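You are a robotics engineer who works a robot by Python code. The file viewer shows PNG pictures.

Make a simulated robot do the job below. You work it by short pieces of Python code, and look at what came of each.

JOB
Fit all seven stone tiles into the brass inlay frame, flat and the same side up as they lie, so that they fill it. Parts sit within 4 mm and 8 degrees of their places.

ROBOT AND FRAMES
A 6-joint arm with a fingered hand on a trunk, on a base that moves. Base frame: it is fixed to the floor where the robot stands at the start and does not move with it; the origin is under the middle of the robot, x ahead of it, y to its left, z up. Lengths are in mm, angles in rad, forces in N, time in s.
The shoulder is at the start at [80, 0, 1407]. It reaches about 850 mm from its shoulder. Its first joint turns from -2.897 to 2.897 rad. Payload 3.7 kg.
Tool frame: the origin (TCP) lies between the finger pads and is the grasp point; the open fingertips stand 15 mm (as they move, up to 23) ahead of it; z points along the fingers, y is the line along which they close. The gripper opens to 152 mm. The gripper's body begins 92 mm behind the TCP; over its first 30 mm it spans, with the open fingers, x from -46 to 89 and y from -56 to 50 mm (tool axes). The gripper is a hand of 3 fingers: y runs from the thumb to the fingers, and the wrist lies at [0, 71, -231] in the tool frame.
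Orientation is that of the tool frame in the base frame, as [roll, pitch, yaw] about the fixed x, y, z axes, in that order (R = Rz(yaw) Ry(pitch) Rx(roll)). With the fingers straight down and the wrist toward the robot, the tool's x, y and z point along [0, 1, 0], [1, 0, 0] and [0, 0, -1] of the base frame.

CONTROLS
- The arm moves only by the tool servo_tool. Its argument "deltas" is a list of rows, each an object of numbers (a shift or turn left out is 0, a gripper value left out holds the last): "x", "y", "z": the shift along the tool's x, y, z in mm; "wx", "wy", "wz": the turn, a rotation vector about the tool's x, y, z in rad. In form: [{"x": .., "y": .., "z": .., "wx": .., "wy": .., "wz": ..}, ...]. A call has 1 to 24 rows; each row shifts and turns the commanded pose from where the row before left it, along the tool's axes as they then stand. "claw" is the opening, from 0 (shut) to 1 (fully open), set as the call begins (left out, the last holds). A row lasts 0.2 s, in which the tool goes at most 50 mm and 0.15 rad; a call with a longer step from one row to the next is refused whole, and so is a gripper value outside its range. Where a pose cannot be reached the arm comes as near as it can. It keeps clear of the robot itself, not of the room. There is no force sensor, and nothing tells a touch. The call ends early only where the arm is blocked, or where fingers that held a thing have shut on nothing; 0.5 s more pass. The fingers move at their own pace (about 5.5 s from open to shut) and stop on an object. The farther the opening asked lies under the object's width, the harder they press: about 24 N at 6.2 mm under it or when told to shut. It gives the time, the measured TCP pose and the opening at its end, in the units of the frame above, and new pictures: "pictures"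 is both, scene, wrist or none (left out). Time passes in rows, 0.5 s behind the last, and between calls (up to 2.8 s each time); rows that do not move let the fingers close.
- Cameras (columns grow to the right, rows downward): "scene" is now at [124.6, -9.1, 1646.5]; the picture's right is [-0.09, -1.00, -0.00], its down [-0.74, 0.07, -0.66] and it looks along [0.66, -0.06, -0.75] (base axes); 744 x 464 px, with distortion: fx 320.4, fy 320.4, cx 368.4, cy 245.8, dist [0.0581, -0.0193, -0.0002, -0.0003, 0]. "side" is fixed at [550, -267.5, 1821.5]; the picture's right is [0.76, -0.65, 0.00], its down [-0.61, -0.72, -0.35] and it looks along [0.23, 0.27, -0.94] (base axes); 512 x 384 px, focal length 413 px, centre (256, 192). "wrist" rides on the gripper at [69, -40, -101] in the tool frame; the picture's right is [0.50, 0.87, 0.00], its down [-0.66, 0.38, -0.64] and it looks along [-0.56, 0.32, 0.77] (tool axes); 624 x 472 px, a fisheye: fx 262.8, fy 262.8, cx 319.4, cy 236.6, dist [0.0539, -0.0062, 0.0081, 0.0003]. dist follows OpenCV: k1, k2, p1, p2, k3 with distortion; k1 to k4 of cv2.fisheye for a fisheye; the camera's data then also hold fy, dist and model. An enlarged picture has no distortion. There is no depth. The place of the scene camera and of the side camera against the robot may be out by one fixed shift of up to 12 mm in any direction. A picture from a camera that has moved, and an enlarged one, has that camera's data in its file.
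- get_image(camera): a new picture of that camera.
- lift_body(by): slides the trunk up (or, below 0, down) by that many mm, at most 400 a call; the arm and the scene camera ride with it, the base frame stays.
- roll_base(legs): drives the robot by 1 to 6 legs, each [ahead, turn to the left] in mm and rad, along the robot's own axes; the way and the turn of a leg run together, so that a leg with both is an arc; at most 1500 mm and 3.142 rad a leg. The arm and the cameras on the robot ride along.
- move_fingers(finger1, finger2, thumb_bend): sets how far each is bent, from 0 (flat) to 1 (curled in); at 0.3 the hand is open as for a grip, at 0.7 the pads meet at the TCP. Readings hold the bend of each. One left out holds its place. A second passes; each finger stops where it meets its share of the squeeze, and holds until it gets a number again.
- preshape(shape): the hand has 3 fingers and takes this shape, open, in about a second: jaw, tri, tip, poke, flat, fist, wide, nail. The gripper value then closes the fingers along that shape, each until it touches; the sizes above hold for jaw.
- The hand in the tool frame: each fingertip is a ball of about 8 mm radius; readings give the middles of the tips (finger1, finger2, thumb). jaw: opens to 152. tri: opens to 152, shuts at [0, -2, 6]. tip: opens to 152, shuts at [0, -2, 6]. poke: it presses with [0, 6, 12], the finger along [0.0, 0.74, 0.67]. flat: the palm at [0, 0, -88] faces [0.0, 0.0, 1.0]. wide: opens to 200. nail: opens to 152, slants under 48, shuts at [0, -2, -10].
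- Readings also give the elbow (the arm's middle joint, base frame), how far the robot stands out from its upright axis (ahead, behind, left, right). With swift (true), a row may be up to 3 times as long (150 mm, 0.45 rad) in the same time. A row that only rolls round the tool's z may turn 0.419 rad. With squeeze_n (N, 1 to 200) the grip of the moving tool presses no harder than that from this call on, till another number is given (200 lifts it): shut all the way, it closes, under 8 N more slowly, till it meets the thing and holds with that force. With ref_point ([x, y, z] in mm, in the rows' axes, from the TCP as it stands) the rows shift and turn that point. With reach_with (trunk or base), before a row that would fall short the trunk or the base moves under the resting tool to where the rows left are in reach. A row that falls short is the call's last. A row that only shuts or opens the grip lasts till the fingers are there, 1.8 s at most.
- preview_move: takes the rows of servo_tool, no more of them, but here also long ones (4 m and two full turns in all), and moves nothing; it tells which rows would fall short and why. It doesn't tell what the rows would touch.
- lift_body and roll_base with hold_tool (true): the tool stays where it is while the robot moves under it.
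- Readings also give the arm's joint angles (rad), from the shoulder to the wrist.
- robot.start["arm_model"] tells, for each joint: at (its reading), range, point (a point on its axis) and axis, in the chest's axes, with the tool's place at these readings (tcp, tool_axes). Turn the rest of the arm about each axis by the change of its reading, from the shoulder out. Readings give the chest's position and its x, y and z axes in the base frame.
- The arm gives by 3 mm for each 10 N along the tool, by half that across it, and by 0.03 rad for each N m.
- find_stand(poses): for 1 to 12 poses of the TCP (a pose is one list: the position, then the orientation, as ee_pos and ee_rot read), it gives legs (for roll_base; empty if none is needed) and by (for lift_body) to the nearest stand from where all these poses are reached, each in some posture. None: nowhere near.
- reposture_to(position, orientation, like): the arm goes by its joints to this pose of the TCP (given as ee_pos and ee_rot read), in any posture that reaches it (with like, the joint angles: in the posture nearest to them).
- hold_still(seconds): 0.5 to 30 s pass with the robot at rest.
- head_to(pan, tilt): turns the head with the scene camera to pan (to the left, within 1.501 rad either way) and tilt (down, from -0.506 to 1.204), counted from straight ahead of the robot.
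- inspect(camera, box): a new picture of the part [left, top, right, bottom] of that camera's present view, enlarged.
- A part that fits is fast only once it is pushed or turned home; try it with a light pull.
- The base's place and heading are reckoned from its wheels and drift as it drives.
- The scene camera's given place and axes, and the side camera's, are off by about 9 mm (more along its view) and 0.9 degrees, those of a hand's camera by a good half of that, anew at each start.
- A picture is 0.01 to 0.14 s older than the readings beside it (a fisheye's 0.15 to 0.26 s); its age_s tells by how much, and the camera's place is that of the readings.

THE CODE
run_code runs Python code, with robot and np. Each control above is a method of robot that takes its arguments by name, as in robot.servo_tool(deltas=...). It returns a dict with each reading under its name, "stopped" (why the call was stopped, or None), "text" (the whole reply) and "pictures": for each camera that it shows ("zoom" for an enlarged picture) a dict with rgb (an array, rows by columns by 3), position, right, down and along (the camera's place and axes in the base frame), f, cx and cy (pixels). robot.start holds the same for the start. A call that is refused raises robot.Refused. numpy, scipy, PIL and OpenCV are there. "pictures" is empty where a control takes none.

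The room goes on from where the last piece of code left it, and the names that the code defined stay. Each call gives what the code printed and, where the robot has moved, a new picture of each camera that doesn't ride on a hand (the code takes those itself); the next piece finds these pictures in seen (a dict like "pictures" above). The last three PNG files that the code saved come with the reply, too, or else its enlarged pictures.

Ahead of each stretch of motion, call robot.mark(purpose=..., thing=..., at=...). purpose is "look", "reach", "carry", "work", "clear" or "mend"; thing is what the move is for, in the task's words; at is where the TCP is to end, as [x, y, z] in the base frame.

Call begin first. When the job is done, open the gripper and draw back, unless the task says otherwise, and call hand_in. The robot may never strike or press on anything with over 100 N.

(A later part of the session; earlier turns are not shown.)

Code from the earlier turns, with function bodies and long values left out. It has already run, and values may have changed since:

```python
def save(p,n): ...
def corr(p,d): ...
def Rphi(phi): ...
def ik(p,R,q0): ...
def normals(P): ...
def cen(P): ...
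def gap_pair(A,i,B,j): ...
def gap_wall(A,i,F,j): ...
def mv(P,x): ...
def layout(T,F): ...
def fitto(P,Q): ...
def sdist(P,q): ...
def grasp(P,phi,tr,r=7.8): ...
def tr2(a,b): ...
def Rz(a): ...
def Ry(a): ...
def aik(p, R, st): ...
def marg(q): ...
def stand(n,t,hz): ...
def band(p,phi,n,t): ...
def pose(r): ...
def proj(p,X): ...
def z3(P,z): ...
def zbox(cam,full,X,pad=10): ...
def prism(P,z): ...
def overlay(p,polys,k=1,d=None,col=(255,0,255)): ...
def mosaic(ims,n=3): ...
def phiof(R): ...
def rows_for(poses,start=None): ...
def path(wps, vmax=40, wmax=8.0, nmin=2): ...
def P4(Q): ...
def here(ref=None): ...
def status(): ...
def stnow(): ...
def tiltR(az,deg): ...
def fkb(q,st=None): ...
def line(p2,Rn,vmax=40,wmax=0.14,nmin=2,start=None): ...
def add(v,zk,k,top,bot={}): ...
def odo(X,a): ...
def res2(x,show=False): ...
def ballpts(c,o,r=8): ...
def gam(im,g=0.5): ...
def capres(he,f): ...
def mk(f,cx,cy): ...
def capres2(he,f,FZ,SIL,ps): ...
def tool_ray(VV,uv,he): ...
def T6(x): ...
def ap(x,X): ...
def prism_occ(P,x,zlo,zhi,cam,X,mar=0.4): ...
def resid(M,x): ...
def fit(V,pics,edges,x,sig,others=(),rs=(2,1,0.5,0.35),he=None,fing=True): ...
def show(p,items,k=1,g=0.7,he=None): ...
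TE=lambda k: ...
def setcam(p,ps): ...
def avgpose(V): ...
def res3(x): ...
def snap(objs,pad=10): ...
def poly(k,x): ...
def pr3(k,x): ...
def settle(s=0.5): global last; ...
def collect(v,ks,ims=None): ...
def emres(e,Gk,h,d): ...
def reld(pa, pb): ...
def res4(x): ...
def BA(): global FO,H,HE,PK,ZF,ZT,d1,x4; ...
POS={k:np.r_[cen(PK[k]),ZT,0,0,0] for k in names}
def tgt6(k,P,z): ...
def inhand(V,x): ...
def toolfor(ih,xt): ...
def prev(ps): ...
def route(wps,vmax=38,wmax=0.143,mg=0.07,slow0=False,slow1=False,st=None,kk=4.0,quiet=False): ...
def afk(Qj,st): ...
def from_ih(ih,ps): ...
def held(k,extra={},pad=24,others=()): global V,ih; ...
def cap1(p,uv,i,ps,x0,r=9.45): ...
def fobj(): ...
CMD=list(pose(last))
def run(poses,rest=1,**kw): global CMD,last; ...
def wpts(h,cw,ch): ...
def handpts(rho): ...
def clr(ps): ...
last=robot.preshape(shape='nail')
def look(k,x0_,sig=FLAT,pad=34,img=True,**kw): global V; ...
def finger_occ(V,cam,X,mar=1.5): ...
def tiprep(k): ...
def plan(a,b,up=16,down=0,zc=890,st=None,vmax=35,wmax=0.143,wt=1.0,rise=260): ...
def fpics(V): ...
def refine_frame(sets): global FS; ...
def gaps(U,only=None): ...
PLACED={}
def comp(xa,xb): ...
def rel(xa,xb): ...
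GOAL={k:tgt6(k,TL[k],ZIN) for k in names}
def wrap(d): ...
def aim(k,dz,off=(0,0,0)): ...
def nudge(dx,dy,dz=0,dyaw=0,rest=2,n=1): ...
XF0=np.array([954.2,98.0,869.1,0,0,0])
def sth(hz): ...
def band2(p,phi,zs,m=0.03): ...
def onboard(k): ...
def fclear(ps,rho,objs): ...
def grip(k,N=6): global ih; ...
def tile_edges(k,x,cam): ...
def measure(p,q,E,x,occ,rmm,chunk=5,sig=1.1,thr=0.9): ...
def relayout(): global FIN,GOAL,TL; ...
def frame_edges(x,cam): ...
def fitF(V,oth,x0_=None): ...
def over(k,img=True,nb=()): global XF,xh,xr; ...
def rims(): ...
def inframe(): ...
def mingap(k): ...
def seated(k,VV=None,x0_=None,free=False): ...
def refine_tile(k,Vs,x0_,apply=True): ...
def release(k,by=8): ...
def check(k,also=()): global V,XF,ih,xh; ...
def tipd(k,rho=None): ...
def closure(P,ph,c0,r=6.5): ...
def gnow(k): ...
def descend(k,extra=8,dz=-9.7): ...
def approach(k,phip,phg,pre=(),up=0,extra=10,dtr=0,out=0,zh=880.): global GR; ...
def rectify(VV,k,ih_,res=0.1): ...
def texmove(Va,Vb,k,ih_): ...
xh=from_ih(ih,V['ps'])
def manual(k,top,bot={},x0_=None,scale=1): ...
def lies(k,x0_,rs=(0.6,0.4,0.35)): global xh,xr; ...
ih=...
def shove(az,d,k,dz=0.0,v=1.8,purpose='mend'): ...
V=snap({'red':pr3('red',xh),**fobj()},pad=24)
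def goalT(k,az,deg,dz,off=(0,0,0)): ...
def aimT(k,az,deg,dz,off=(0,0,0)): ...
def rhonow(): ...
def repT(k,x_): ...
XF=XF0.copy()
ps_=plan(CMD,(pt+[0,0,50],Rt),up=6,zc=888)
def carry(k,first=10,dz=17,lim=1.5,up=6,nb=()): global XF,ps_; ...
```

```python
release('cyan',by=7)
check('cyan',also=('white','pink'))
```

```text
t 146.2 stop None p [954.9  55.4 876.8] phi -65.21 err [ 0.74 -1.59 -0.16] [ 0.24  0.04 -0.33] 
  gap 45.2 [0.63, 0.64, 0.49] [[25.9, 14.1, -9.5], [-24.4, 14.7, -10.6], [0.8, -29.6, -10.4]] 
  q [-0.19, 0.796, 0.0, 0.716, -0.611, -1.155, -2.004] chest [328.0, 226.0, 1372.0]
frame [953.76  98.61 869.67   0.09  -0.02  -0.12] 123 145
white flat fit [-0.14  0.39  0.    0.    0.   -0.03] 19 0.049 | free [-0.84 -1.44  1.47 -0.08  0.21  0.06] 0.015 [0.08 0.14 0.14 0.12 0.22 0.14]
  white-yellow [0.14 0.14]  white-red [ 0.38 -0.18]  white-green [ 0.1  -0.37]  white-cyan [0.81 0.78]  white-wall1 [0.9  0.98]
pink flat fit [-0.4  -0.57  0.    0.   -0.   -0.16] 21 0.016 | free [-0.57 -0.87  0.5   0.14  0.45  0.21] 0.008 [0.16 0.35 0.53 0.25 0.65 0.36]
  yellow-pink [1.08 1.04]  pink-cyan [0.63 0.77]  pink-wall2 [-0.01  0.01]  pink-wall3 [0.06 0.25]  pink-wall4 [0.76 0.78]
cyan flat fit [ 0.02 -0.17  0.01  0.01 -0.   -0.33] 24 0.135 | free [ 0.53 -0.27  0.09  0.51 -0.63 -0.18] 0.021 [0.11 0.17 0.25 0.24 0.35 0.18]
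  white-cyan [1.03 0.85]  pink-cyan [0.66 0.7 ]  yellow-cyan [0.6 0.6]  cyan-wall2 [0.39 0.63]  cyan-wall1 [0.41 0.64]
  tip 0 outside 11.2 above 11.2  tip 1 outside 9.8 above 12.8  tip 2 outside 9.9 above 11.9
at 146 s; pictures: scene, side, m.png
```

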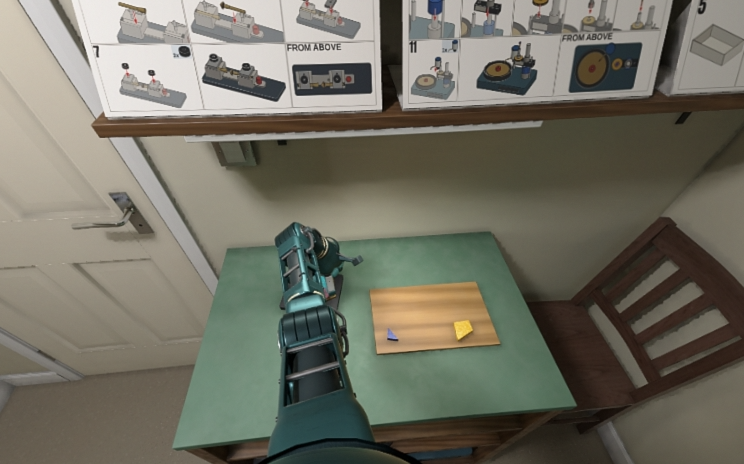

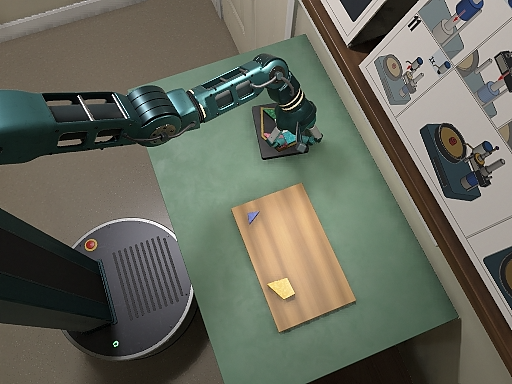

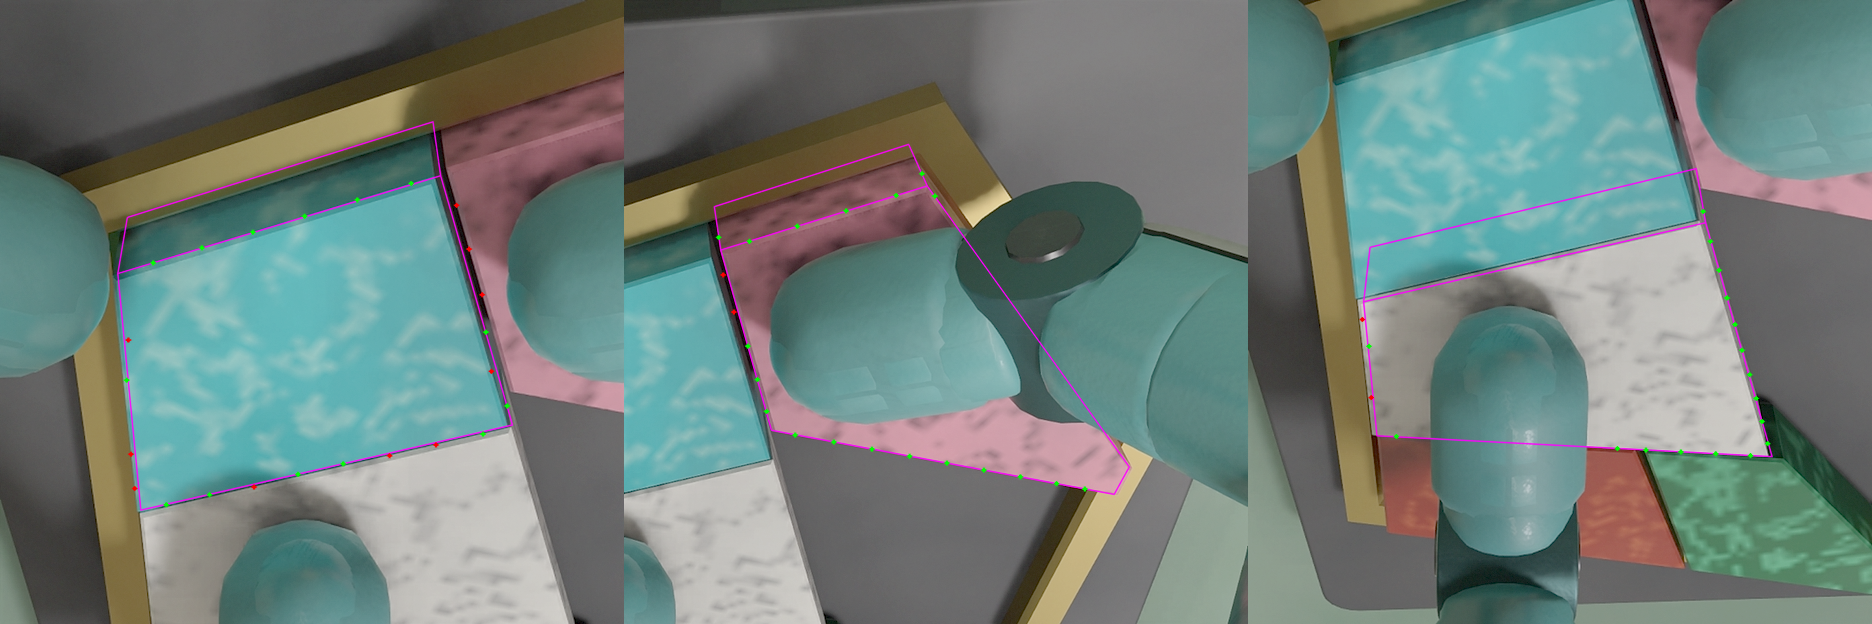

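```python
PLACED['cyan']=GOAL['cyan']+[0.45,-0.25,0,0,0,np.radians(-0.2)]
approach('yellow',4,244,up=14,extra=11,out=0,zh=880.)
```

```text
rows 14 max tilt 1 min margin 0.16 max n 880 wrist z 1137 end q [ 0.49  0.69  0.    0.93 -0.69 -1.76 -1.42] 
 low [878 885 890 892 893 894 895 897 900 903 904 901 887 878]
every row is in reach
t 149.7 stop None p [ 682.3 -211.   877.6] phi -151.51 err [-0.1   0.23 -2.4 ] [ 0.08 -0.26 -0.05] 
  gap 47.3 [0.62, 0.62, 0.48] [[28.5, 16.0, -10.6], [-27.2, 16.1, -10.5], [0.0, -31.8, -10.0]] 
  q [0.489, 0.693, 0.0, 0.925, -0.684, -1.758, -1.415] chest [328.0, 225.9, 1372.0]
yellow [ 680.65 -211.72  869.01    0.07   -0.09    0.1 ] d [-0.55  0.11  2.21  0.07 -0.09  0.1 ] (41, 0.037) in hand [ 0.41 -1.82 10.98] avg-cmd [-0.23  0.43 -1.68]
at 150 s; pictures: scene, side, m.png
```

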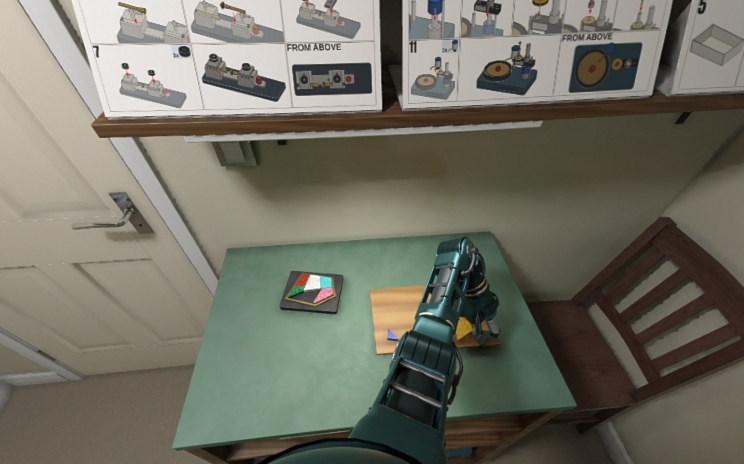

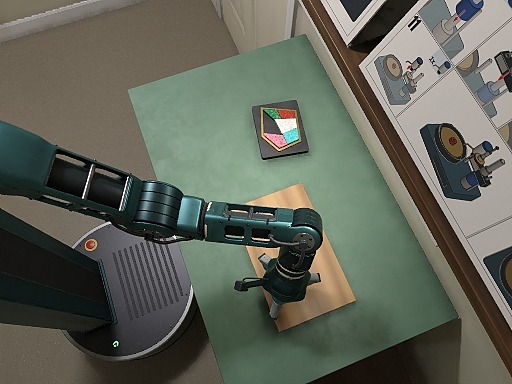

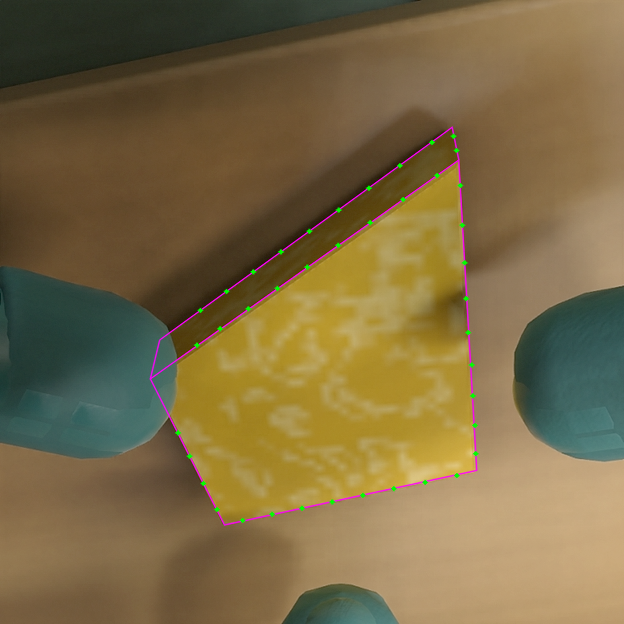

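```python
descend('yellow',extra=None,dz=-9.4)
ih=inhand(V,POS['yellow']);tiprep('yellow')
```

```text
{'c': array([ 681.85, -211.12]), 'rho': np.float64(26.456311731819795), 'e': [0, 1, 3], 'mar': array([21.84, 16.48,  9.12]), 'dev': array([-22.33,  16.75, -21.42])}
t 151.0 stop None p [ 681.9 -211.7  858.4] phi -151.40 err [ 0.05 -0.58 -1.21] [ 0.1  -0.18 -0.04] 
  gap 47.3 [0.62, 0.62, 0.48] [[28.5, 16.0, -10.6], [-27.2, 16.1, -10.5], [0.0, -31.8, -10.0]] 
  q [0.489, 0.705, 0.0, 0.824, -0.677, -1.689, -1.361] chest [327.9, 225.9, 1372.0]
yellow [ 680.11 -211.75  868.12    0.13   -0.21    0.02] d [-0.54 -0.03 -0.88  0.05 -0.12 -0.08] (43, 0.028) in hand [ 0.28 -1.79 -8.52] avg-cmd [ 0.16 -0.49 -1.53]
centre off [-0.54 -0.03]
  tip 0 outside 12.3 above 2.1  tip 1 outside 12.0 above 2.0  tip 2 outside 11.0 above 1.5
at 151 s; pictures: scene, side, m.png
```

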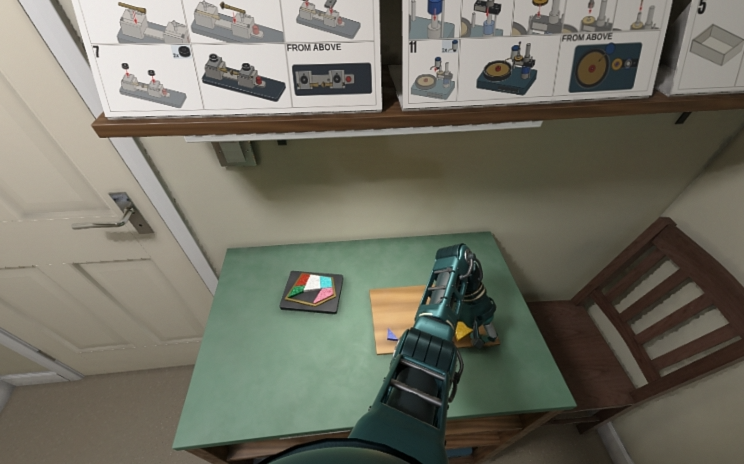

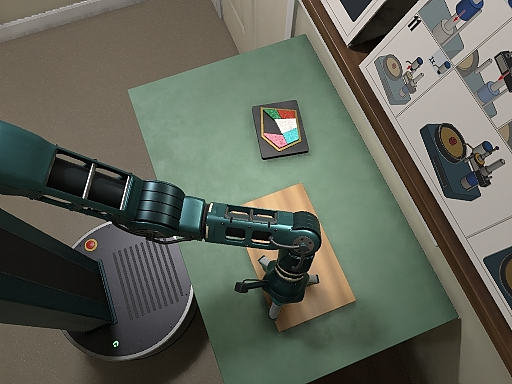

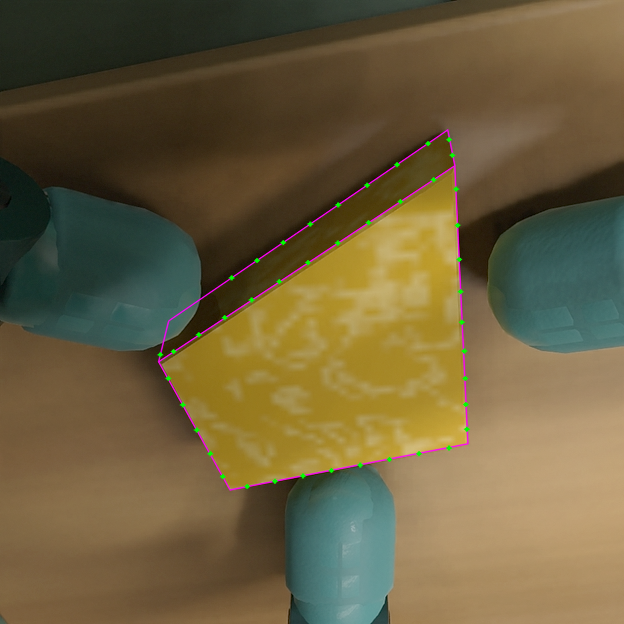

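```python
run(line(CMD[0]+[-0.4,0,-1.0],CMD[1],nmin=1),rest=0)
grip('yellow',6)
```

```text
t 151.5 stop None p [ 681.2 -210.6  856. ] phi -151.40 err [-0.25  0.52 -2.61] [ 0.1  -0.18 -0.04] 
  gap 47.3 [0.62, 0.62, 0.48] [[28.5, 16.0, -10.6], [-27.2, 16.1, -10.5], [0.0, -31.8, -10.0]] 
  q [0.489, 0.702, 0.0, 0.827, -0.677, -1.688, -1.36] chest [327.9, 225.9, 1372.0]
t 152.9 stop None p [ 681.  -210.6  855.9] phi -151.40 err [-0.45  0.52 -2.71] [ 0.1  -0.18 -0.04] 
  gap 35.0 [0.67, 0.66, 0.52] [[21.6, 12.4, -10.5], [-22.4, 12.9, -9.6], [0.8, -27.4, -10.5]] 
  q [0.489, 0.702, 0.0, 0.826, -0.677, -1.688, -1.36] chest [327.8, 225.9, 1372.0]
yellow [ 679.05 -212.16  869.43    0.54   -0.68    1.44] d [-1.06 -0.41  1.3   0.42 -0.48  1.41] (33, 0.01) in hand [  0.22  -2.56 -10.83] avg-cmd [-0.25  0.15 -1.97]
  tip 0 outside 6.1 above -0.6  tip 1 outside 6.8 above -1.3  tip 2 outside 6.7 above -0.1
t 153.5 stop None p [ 681.3 -210.   864.9] phi -151.40 err [-0.15  1.12 -1.71] [ 0.05 -0.21 -0.04] 
  gap 35.1 [0.67, 0.66, 0.52] [[21.6, 12.4, -10.5], [-22.4, 12.9, -9.6], [0.8, -27.4, -10.5]] 
  q [0.489, 0.695, 0.0, 0.869, -0.681, -1.716, -1.382] chest [327.8, 226.0, 1372.0]
held yellow in hand [  0.29  -2.68 -10.8 ] moved [ 0.08 -0.12  0.03] [-0.47  0.03 -0.15] tilt in hand [-0.27 -1.1 ] {'n': 33, 'med': 0.011, 'sd': array([0.13, 0.08, 0.2 , 0.27, 0.19, 0.11])}
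  tip 0 outside 6.1 above -0.7  tip 1 outside 6.9 above -1.4  tip 2 outside 6.6 above 0.2
at 154 s; pictures: scene, side, m.png
```

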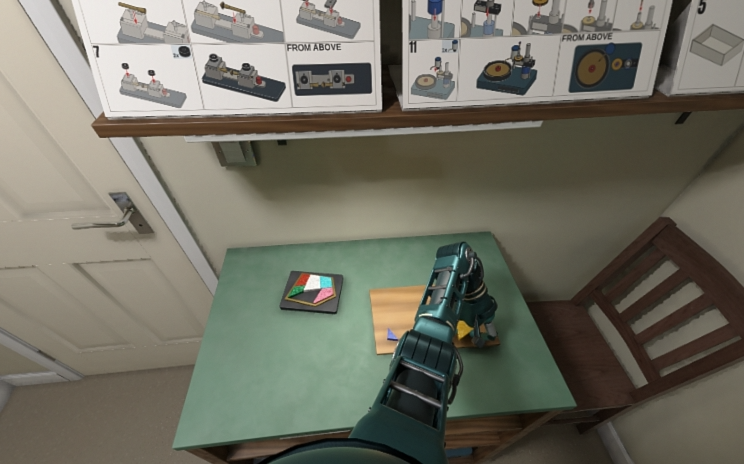

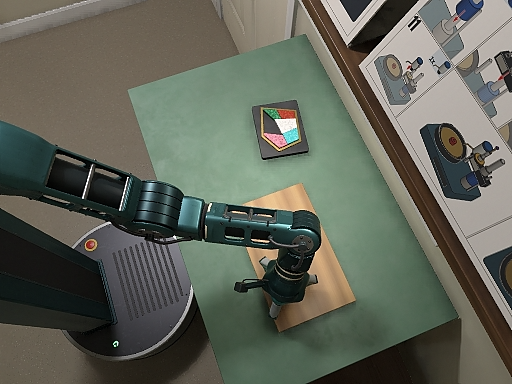

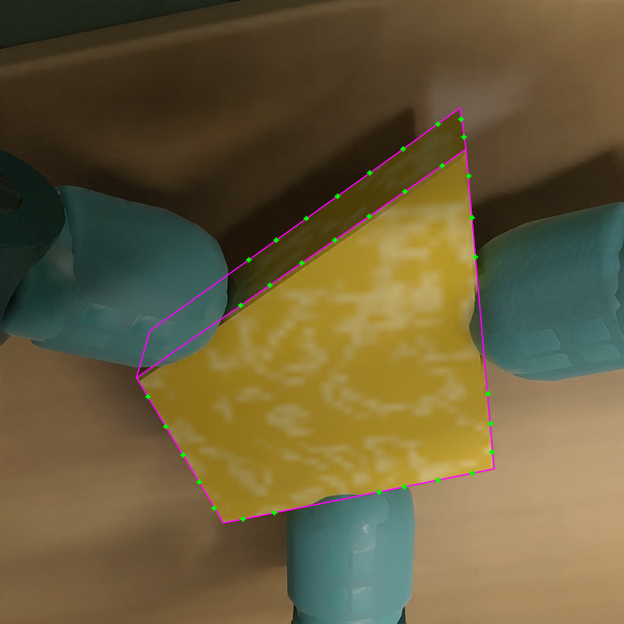

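```python
ihY=(ih[0].copy(),ih[1].copy());VY=V
carry('yellow',first=8,dz=21,nb=('white','pink','green'))
```

```text
rows 28 max tilt 19 min margin 0.08 max n 856 wrist z 1149 end q [-0.14  0.52  0.    1.26  0.18 -1.09  2.87] 
 low [868 877 886 891 893 892 891 890 889 888 888 887 888 888 889 889 890 891 892 893 894 894 895 895 893 890 885 881]
every row is in reach
t 155.6 stop None p [ 803.4 -177.   902.5] phi 157.82 err [ 0.3   0.81 -1.99] [-0.15  0.13 -0.16] 
  gap 35.0 [0.67, 0.66, 0.52] [[21.6, 12.4, -10.5], [-22.4, 12.9, -9.6], [0.8, -27.4, -10.5]] 
  q [0.372, 0.887, 0.0, 0.665, -0.208, -1.929, -0.325] chest [328.3, 226.0, 1372.0]
held yellow in hand [  0.18  -2.56 -10.57] moved [-0.11  0.12  0.23] [ 0.15  0.22 -0.02] tilt in hand [-0.49 -0.96] {'n': 33, 'med': 0.015, 'sd': array([0.07, 0.17, 0.16, 0.27, 0.21, 0.14])}
t 160.7 stop None p [935.2 109.8 883.6] phi 2.44 err [ 2.66 -0.91 -1.15] [ 0.15 -0.24 -0.03] 
  gap 34.8 [0.67, 0.66, 0.52] [[21.6, 12.4, -10.5], [-22.4, 12.9, -9.6], [0.8, -27.4, -10.5]] 
  q [-0.143, 0.525, 0.0, 1.248, 0.188, -1.075, 2.871] chest [328.1, 226.0, 1372.0]
held yellow in hand [  0.25  -2.51 -10.52] moved [0.07 0.05 0.05] [ 0.79 -1.1   0.11] tilt in hand [ 0.61 -0.16] {'n': 33, 'med': 0.014, 'sd': array([0.08, 0.11, 0.19, 0.28, 0.18, 0.1 ])}
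frame [952.69  98.03 870.13   0.04   0.06  -0.13] 115 {'n': 137, 'med': 0.024, 'sd': array([0.02, 0.01, 0.04, 0.05, 0.06, 0.03])}
   white moved [ 0.42 -0.59  0.    0.    0.    0.11] {'n': 21, 'med': 0.018, 'sd': array([0.03, 0.05, 0.03, 0.03, 0.03, 0.15])}
   pink moved [-0.17 -0.49 -0.    0.   -0.   -0.11] {'n': 18, 'med': 0.082, 'sd': array([0.07, 0.05, 0.03, 0.03, 0.03, 0.27])}
   green moved [-0.07  0.22  0.    0.    0.    0.41] {'n': 10, 'med': 0.005, 'sd': array([0.09, 0.1 , 0.03, 0.03, 0.03, 0.29])}
OFF GOAL [ 1.26 -0.04 19.67  1.03 -1.17 -0.03]
  white-yellow [-1.05 -1.08]  yellow-pink [1.99 1.97]  yellow-cyan [-0.2  -0.19]  yellow-wall4 [1.75 1.56]
at 161 s; pictures: scene, side, m.png
```

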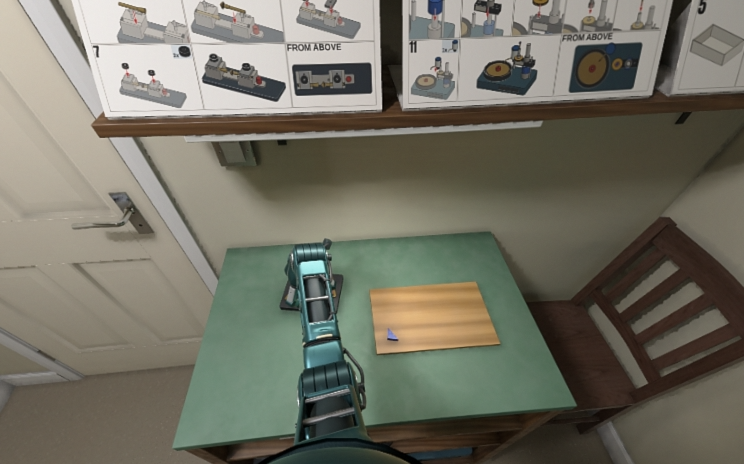

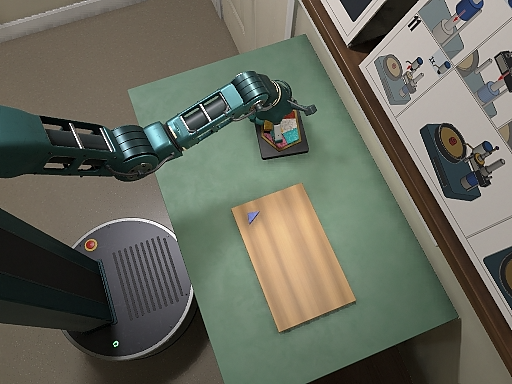

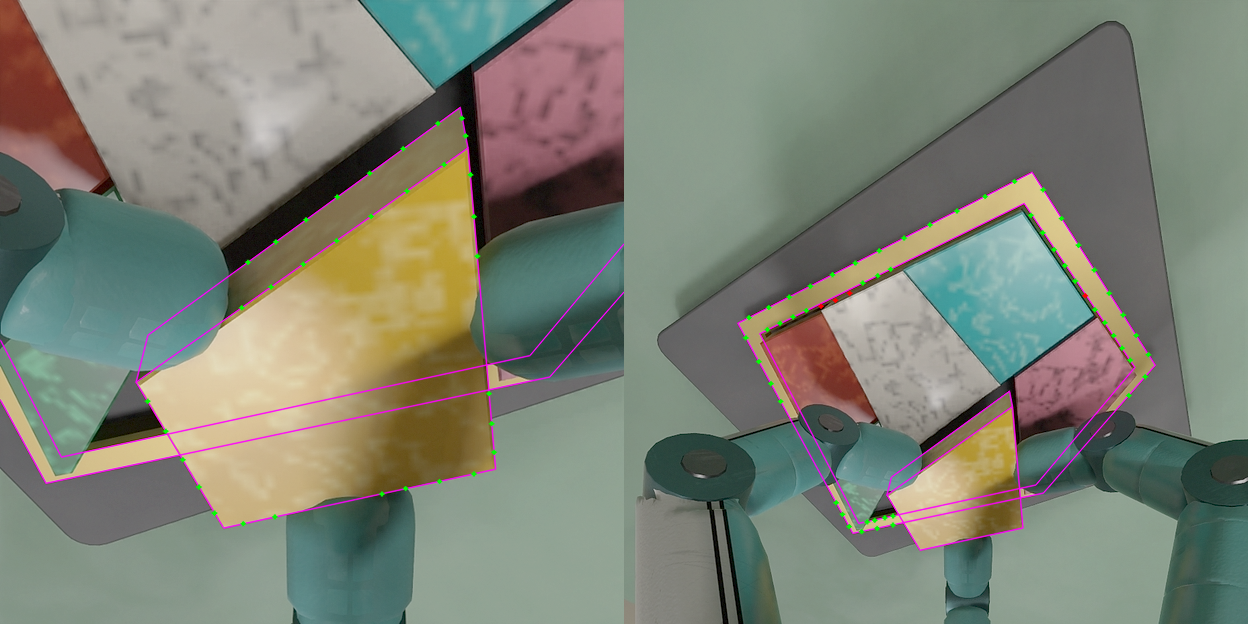

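```python
xh[3:5]*=0.7
run(line(*aim('yellow',12.5,(-0.3,-0.5,0)),vmax=4),rest=3)
over('yellow',nb=('white','pink','green'))
print(fclear(V['ps'],rhonow(),inframe()))
```

```text
t 162.2 stop None p [930.4 110.7 877. ] phi 2.46 err [-0.42  0.57 -0.62] [-0.1  -0.26 -0.06] 
  gap 34.9 [0.67, 0.66, 0.52] [[21.6, 12.4, -10.5], [-22.4, 12.9, -9.6], [0.8, -27.4, -10.5]] 
  q [-0.152, 0.524, 0.0, 1.225, 0.168, -1.059, 2.873] chest [328.1, 226.0, 1372.0]
held yellow in hand [  0.25  -2.51 -10.49] moved [-0.    0.    0.03] [ 0.02  0.07 -0.03] tilt in hand [ 0.54 -0.14] {'n': 33, 'med': 0.015, 'sd': array([0.08, 0.11, 0.19, 0.29, 0.18, 0.11])}
frame [953.    97.39 870.41   0.02   0.12  -0.08] 107 {'n': 154, 'med': 0.037, 'sd': array([0.02, 0.02, 0.04, 0.05, 0.05, 0.02])}
   white moved [ 0.13 -1.11 -0.    0.   -0.    0.09] {'n': 22, 'med': 0.024, 'sd': array([0.04, 0.04, 0.03, 0.03, 0.03, 0.13])}
   pink moved [-0.19 -0.48  0.    0.   -0.   -0.01] {'n': 16, 'med': 0.067, 'sd': array([0.07, 0.05, 0.03, 0.03, 0.03, 0.28])}
   green moved [-0.02  0.18  0.    0.    0.    0.44] {'n': 12, 'med': 0.007, 'sd': array([0.06, 0.09, 0.03, 0.03, 0.03, 0.22])}
OFF GOAL [-0.64  0.17 12.18  0.12 -0.48 -0.01]
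  white-yellow [0.81 0.8 ]  yellow-pink [0.72 0.68]  yellow-cyan [1.66 1.68]  yellow-wall4 [ 0.16 -0.05]
{'white': 0.4, 'green': 2.6, 'pink': 0.2, 'red': 4.7, 'rim4': 5.9}
at 162 s; pictures: scene, side, m.png
```

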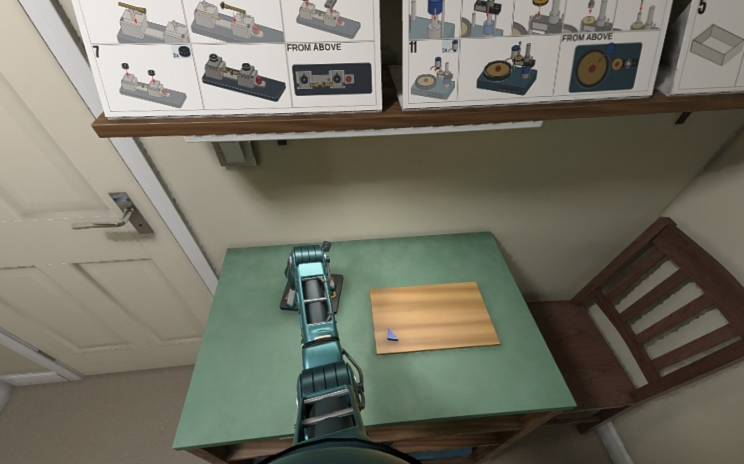

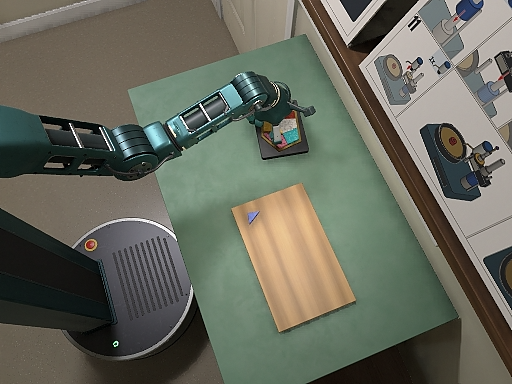

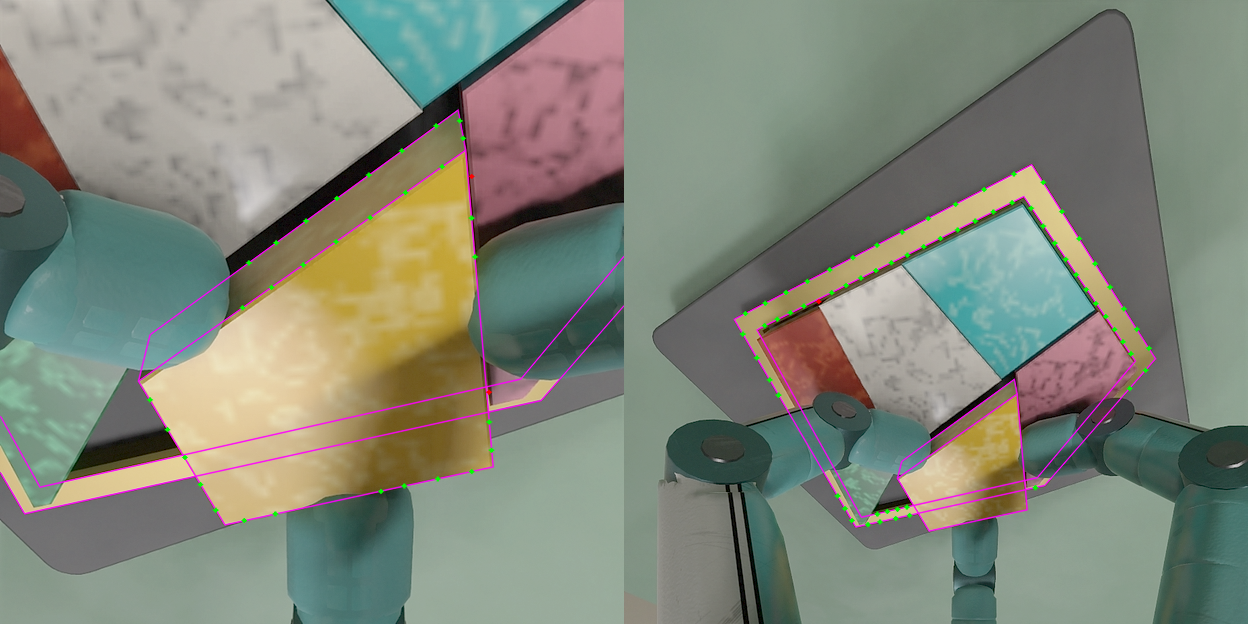

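```python
run(line(CMD[0]+[0.35,-0.55,0],CMD[1],nmin=1),rest=2,claw=0,squeeze_n=1.5)
over('yellow',nb=('white','pink'))
print(fclear(V['ps'],rhonow(),inframe()))
```

```text
t 163.3 stop None p [931.7 109.1 877.4] phi 2.46 err [ 0.53 -0.48 -0.22] [-0.1  -0.32 -0.06] 
  gap 35.7 [0.66, 0.66, 0.51] [[22.7, 13.5, -9.7], [-23.4, 12.8, -10.1], [0.8, -27.4, -10.5]] 
  q [-0.148, 0.527, 0.0, 1.222, 0.169, -1.061, 2.871] chest [328.1, 226.0, 1372.0]
held yellow in hand [  0.28  -2.45 -10.25] moved [0.03 0.06 0.24] [0.34 0.49 0.14] tilt in hand [0.05 0.2 ] {'n': 34, 'med': 0.02, 'sd': array([0.08, 0.11, 0.19, 0.28, 0.18, 0.11])}
frame [952.83  98.16 869.62   0.01   0.08  -0.12] 107 {'n': 129, 'med': 0.029, 'sd': array([0.02, 0.02, 0.04, 0.05, 0.05, 0.02])}
   white moved [ 0.19 -1.09 -0.01  0.   -0.    0.07] {'n': 20, 'med': 0.032, 'sd': array([0.04, 0.04, 0.03, 0.03, 0.03, 0.15])}
   pink moved [-0.22 -0.51 -0.    0.   -0.    0.09] {'n': 13, 'med': 0.026, 'sd': array([0.05, 0.05, 0.03, 0.03, 0.03, 0.15])}
OFF GOAL [-0.18 -1.19 12.75 -0.38 -0.84 -0.13]
  white-yellow [ 0.02 -0.09]  yellow-pink [0.09 0.15]  yellow-cyan [0.88 0.91]  yellow-wall4 [1.35 1.22]
{'white': 1.2, 'green': 3.4, 'pink': 1.0, 'red': 4.9, 'rim4': 6.6}
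at 163 s; pictures: scene, side, m.png
```

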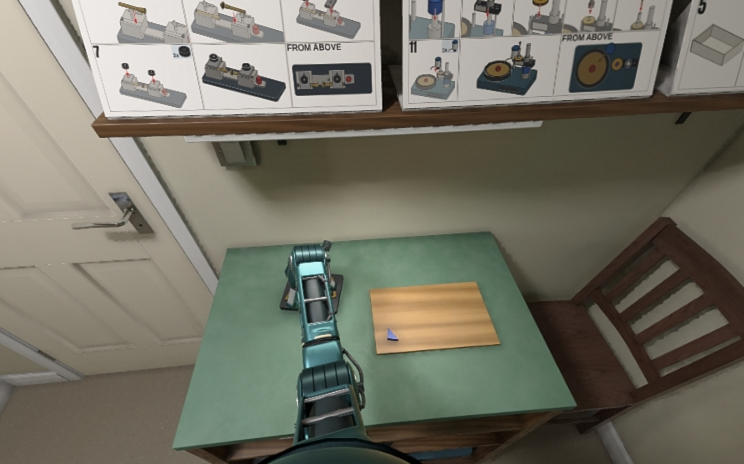

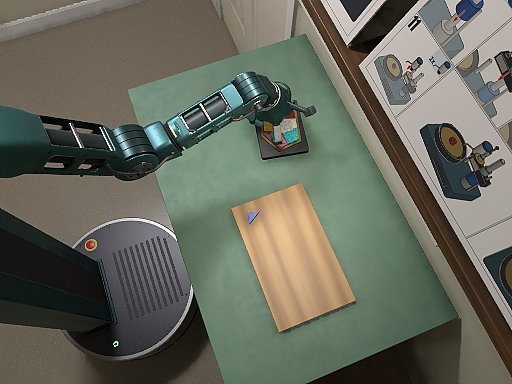

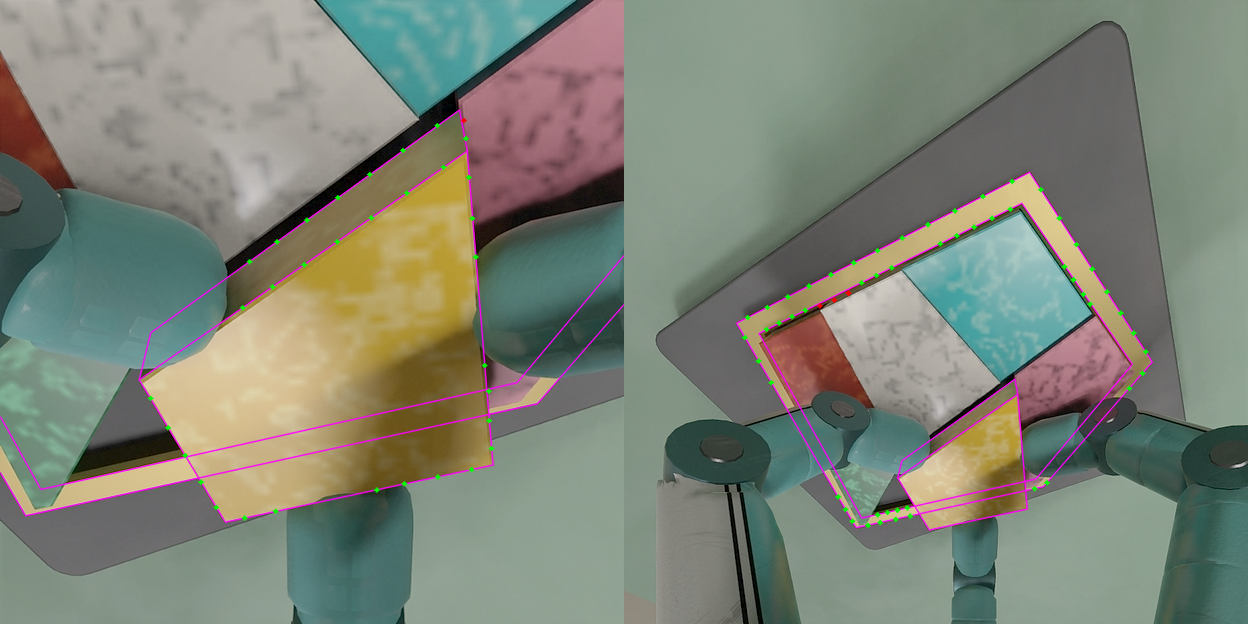

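```python
release('yellow',by=6)
check('yellow',also=('white','pink','green'))
```

```text
t 164.6 stop None p [931.6 109.1 877.6] phi 2.46 err [ 0.43 -0.48 -0.02] [-0.1  -0.32 -0.06] 
  gap 40.0 [0.64, 0.64, 0.51] [[24.6, 14.5, -10.0], [-26.2, 14.5, -9.0], [0.0, -28.6, -9.3]] 
  q [-0.148, 0.527, 0.0, 1.223, 0.169, -1.061, 2.871] chest [328.0, 226.0, 1372.0]
frame [952.87  98.13 869.44   0.03   0.06  -0.1 ] 136 168
white flat fit [ 0.17 -0.73 -0.01 -0.   -0.   -0.24] 20 0.029 | free [ 0.18 -0.75  0.51  0.83 -1.65 -0.55] 0.017 [0.04 0.09 0.17 0.5  0.35 0.17]
  white-yellow [0.58 0.64]  white-red [1.01 0.58]  white-green [0.64 0.26]  white-cyan [-0.13 -0.06]  white-wall1 [-0.05  0.13]
pink flat fit [-0.11 -0.81  0.01  0.   -0.   -1.71] 19 0.21 | free [ 1.19 -1.45  3.17 -1.36 -3.5   0.11] 0.016 [0.1  0.07 0.22 0.28 0.37 0.16]
  yellow-pink [ 0.38 -0.85]  pink-cyan [0.58 1.41]  pink-wall2 [-0.64  0.  ]  pink-wall3 [-0.22  1.43]  pink-wall4 [1.55 1.7 ]
green flat fit [0.12 1.   0.   0.   0.   0.07] 12 0.008 | free [ 0.15  0.85  0.09  0.13 -0.07  0.08] 0.005 [0.43 2.23 1.86 1.79 2.18 0.3 ]
  white-green [1.57 1.75]  red-green [0.13 0.56]  green-blue [0.53 0.64]  green-wall0 [-0.07 -0.13]  green-wall4 [0.02 0.06]
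yellow flat fit [-0.93 -0.48  0.01  0.01  0.01  0.23] 25 0.079 | free [-0.69 -0.85  0.69 -0.2   0.37  0.28] 0.017 [0.14 0.19 0.36 0.46 0.24 0.2 ]
  white-yellow [1.33 1.69]  yellow-pink [ 0.46 -1.05]  yellow-blue [1.5  1.28]  yellow-cyan [1.63 1.63]  yellow-wall4 [0.42 0.04]
  tip 0 outside 9.4 above 12.7  tip 1 outside 9.4 above 11.2  tip 2 outside 8.6 above 12.2
at 165 s; pictures: scene, side, m.png
```

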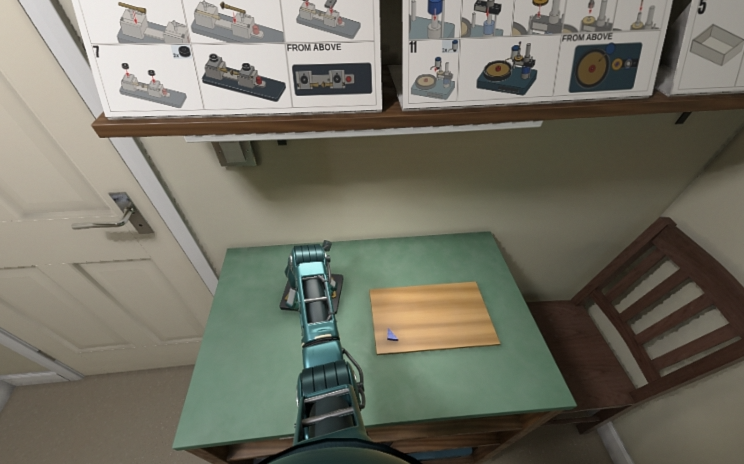

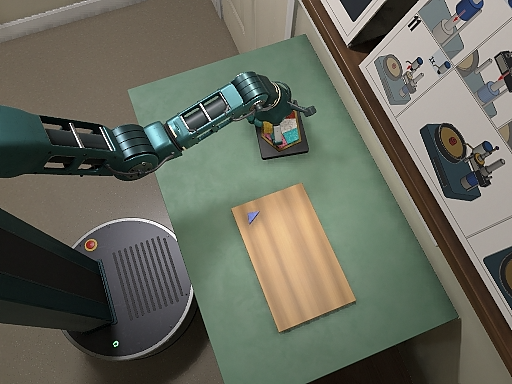

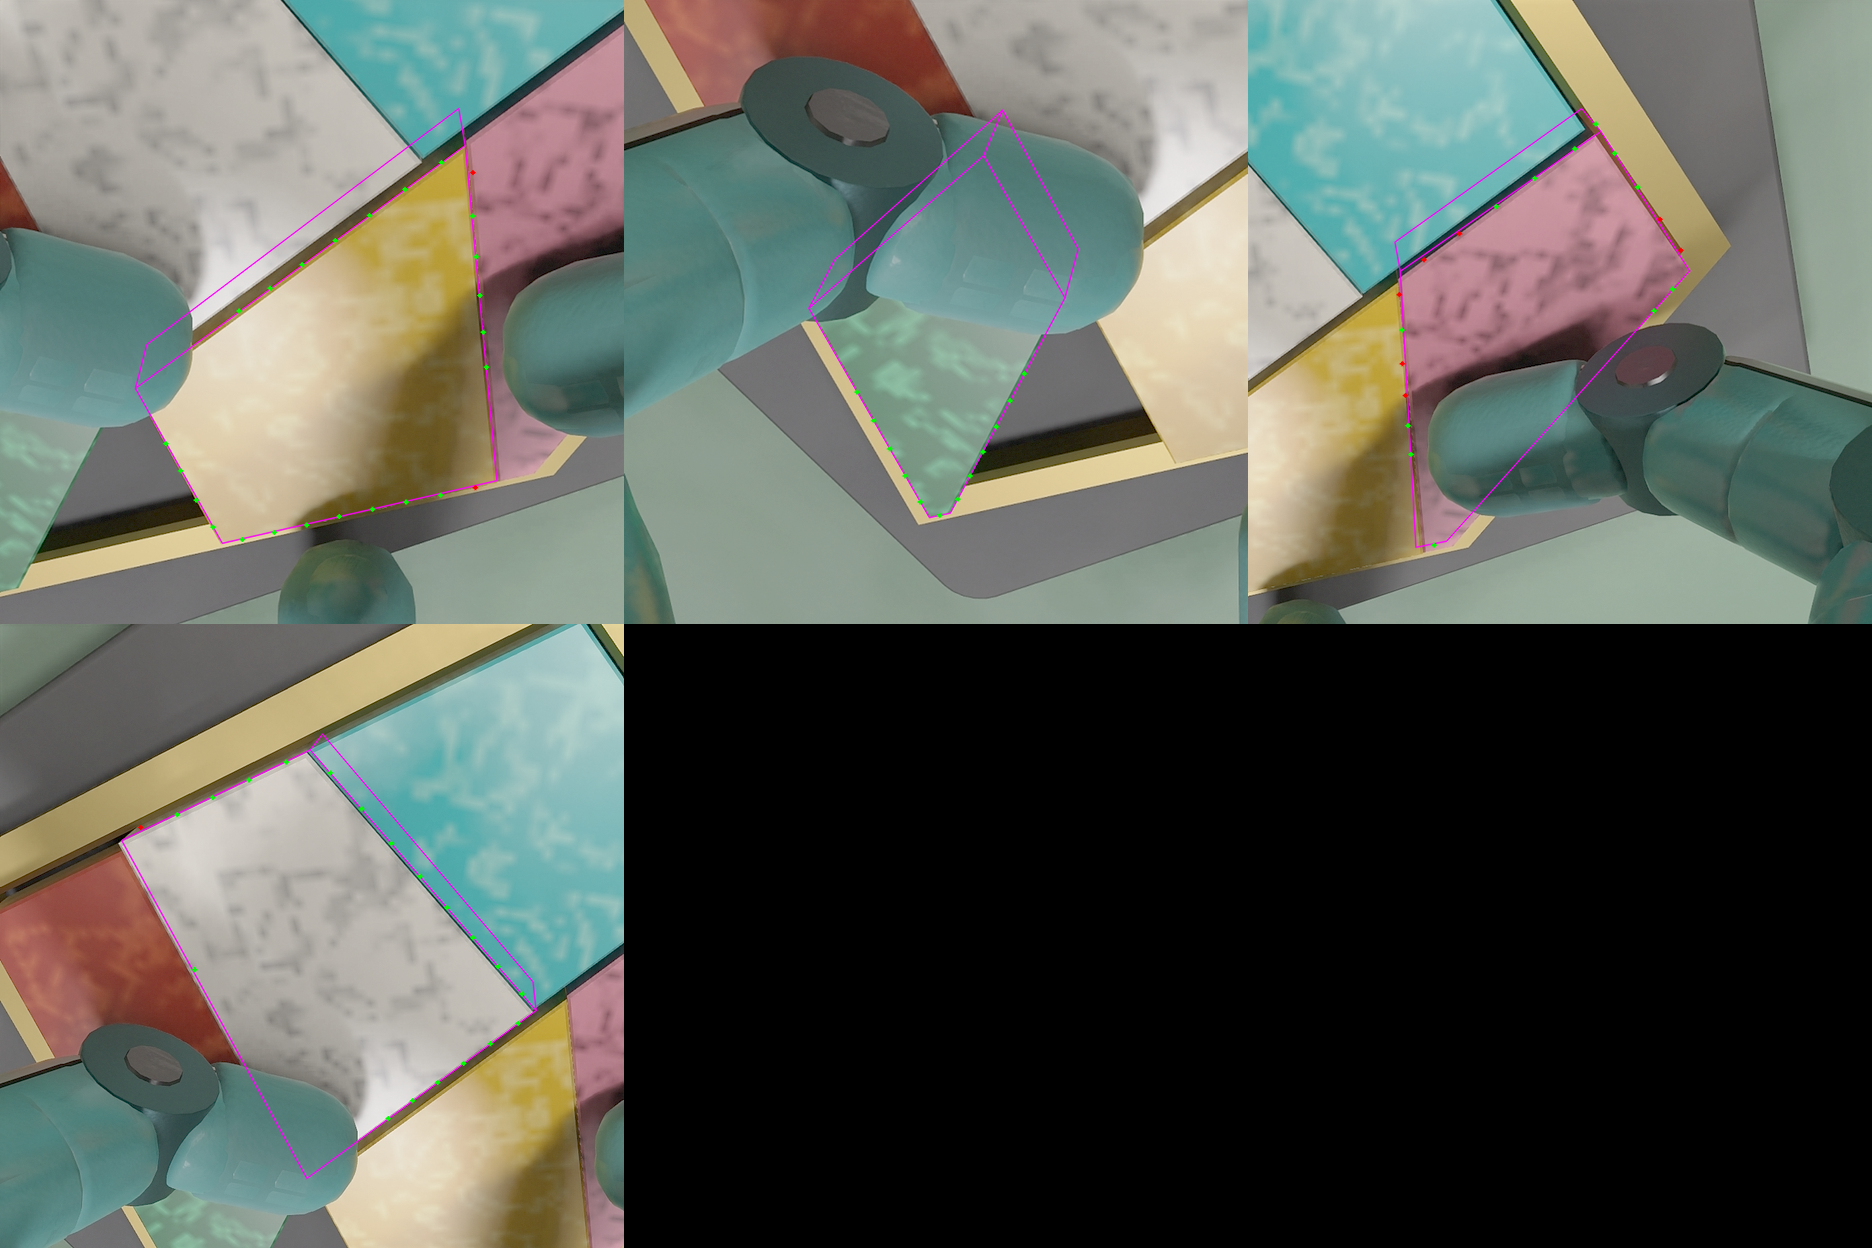

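```python
PLACED['pink']=GOAL['pink']+[-0.4,-0.57,0,0,0,np.radians(-0.16)]
k='blue'
for phip,phg in ((8,128),(118,118),(128,128),(248,128),(256,136)):
    GR=dict(k=k,phip=phip,phg=phg);g=gnow(k);dth=np.degrees(GOAL[k][5]-POS[k][5]);print(phip,g,'pick phi',(phip-dth)%360)
    P=poly(k,comp(XF0,GOAL[k]))[:,:2];v,e,m_,dv=closure(P,phg,cen(P))
    for hz in (1200,1250,1284,1320,1350,1372,1400):
        o=[marg(aik(np.r_[g['c'],z],Rphi(phip-dth),sth(hz))) for z in (857,880)]
        o+=[marg(aik(np.r_[v[:2],z],Rphi(phip),sth(hz))) for z in (875,890)]
        print('  ',hz,np.round(o,2))
```

```text
8 {'c': array([739.66, -35.07]), 'rho': np.float64(15.150693410983267), 'e': [0, 1, 2], 'mar': array([11.24, 19.86, 12.89]), 'dev': array([ 12.18,  -3.77, -17.31])} pick phi 285.90088271088536
   1200 [0.1  0.03 0.08 0.07]
   1250 [0.25 0.18 0.1  0.09]
   1284 [0.35 0.28 0.12 0.11]
   1320 [0.47 0.39 0.14 0.13]
   1350 [0.56 0.49 0.16 0.15]
   1372 [0.53 0.56 0.18 0.17]
   1400 [0.5  0.53 0.21 0.19]
118 {'c': array([740.58, -34.83]), 'rho': np.float64(15.248738351130676), 'e': [0, 1, 2], 'mar': array([14.45, 18.47,  9.64]), 'dev': array([22.18,  6.23, -7.31])} pick phi 35.90088271088534
   1200 [-0.09 -0.13 -0.14 -0.18]
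   1250 [ 0.03 -0.03 -0.   -0.03]
   1284 [ 0.11  0.06 -1.   -1.  ]
   1320 [ 0.2   0.15 -1.   -1.  ]
   1350 [ 0.29  0.22 -1.   -1.  ]
   1372 [ 0.35  0.28 -1.   -1.  ]
   1400 [ 0.43  0.36 -1.   -1.  ]
128 {'c': array([739.66, -35.07]), 'rho': np.float64(15.150693410983267), 'e': [0, 1, 2], 'mar': array([11.24, 19.86, 12.89]), 'dev': array([ 12.18,  -3.77, -17.31])} pick phi 45.90088271088534
   1200 [-0.16 -0.2  -0.13 -0.18]
   1250 [-0.06 -0.11 -1.   -1.  ]
   1284 [ 0.02 -0.03 -1.   -1.  ]
   1320 [ 0.11  0.05 -1.   -1.  ]
   1350 [ 0.19  0.13 -1.   -1.  ]
   1372 [ 0.25  0.19 -1.   -1.  ]
   1400 [ 0.33  0.26 -1.   -1.  ]
248 {'c': array([739.66, -35.07]), 'rho': np.float64(15.150693410983267), 'e': [0, 1, 2], 'mar': array([11.24, 19.86, 12.89]), 'dev': array([ 12.18,  -3.77, -17.31])} pick phi 165.90088271088536
   1200 [-0.81 -0.85 -0.07 -0.09]
   1250 [-0.68 -0.74  0.05  0.01]
   1284 [-0.59 -0.65  0.1   0.11]
   1320 [-0.48 -0.55 -1.    0.04]
   1350 [-0.37 -0.45 -1.   -1.  ]
   1372 [-0.29 -0.38 -1.   -1.  ]
   1400 [-0.18 -0.27 -1.   -1.  ]
256 {'c': array([738.91, -35.26]), 'rho': np.float64(15.408865995832008), 'e': [0, 1, 2], 'mar': array([ 8.63, 18.49, 12.32]), 'dev': array([  4.18, -11.77, -25.31])} pick phi 173.90088271088536
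   1200 [-0.75 -0.79 -0.02 -0.04]
   1250 [-0.64 -0.69  0.09  0.06]
   1284 [-0.55 -0.61  0.15  0.14]
   1320 [-0.44 -0.51  0.07  0.11]
   1350 [-0.34 -0.42 -1.    0.  ]
   1372 [-0.27 -0.35 -1.   -1.  ]
   1400 [-0.16 -0.25 -1.   -1.  ]
at 165 s; pictures: none, as the robot has not moved
```

```python
approach('blue',8,128,up=14,extra=11,out=0,zh=880.)
```

```text
rows 39 max tilt 47 min margin 0.08 max n 840 wrist z 1148 end q [ 0.14  0.2   0.    1.76 -0.49 -1.45 -2.4 ] 
 low [878 886 889 890 891 891 892 892 892 892 891 891 891 890 890 890 890 890 890 890 890 889 890 890 891 893 894 896 897 898 900 901 901 900 898 893 887 881 878]
every row is in reach
t 173.5 stop None p [740.3 -36.2 879.6] phi -74.21 err [ 0.64 -1.13 -0.4 ] [ 0.12 -0.09 -0.11] 
  gap 26.0 [0.7, 0.69, 0.55] [[17.8, 9.6, -9.9], [-17.9, 10.8, -9.8], [1.0, -21.6, -9.8]] 
  q [0.138, 0.204, 0.0, 1.749, -0.49, -1.445, -2.393] chest [327.9, 225.9, 1372.0]
blue [740.51 -36.37 866.71  -0.    -0.01  -0.16] d [-0.09  0.42  0.5   0.02  0.    0.14] (23, 0.017) in hand [-0.44 -1.49 13.29] avg-cmd [ 0.94 -1.05 -0.16]
at 174 s; pictures: scene, side, m.png
```

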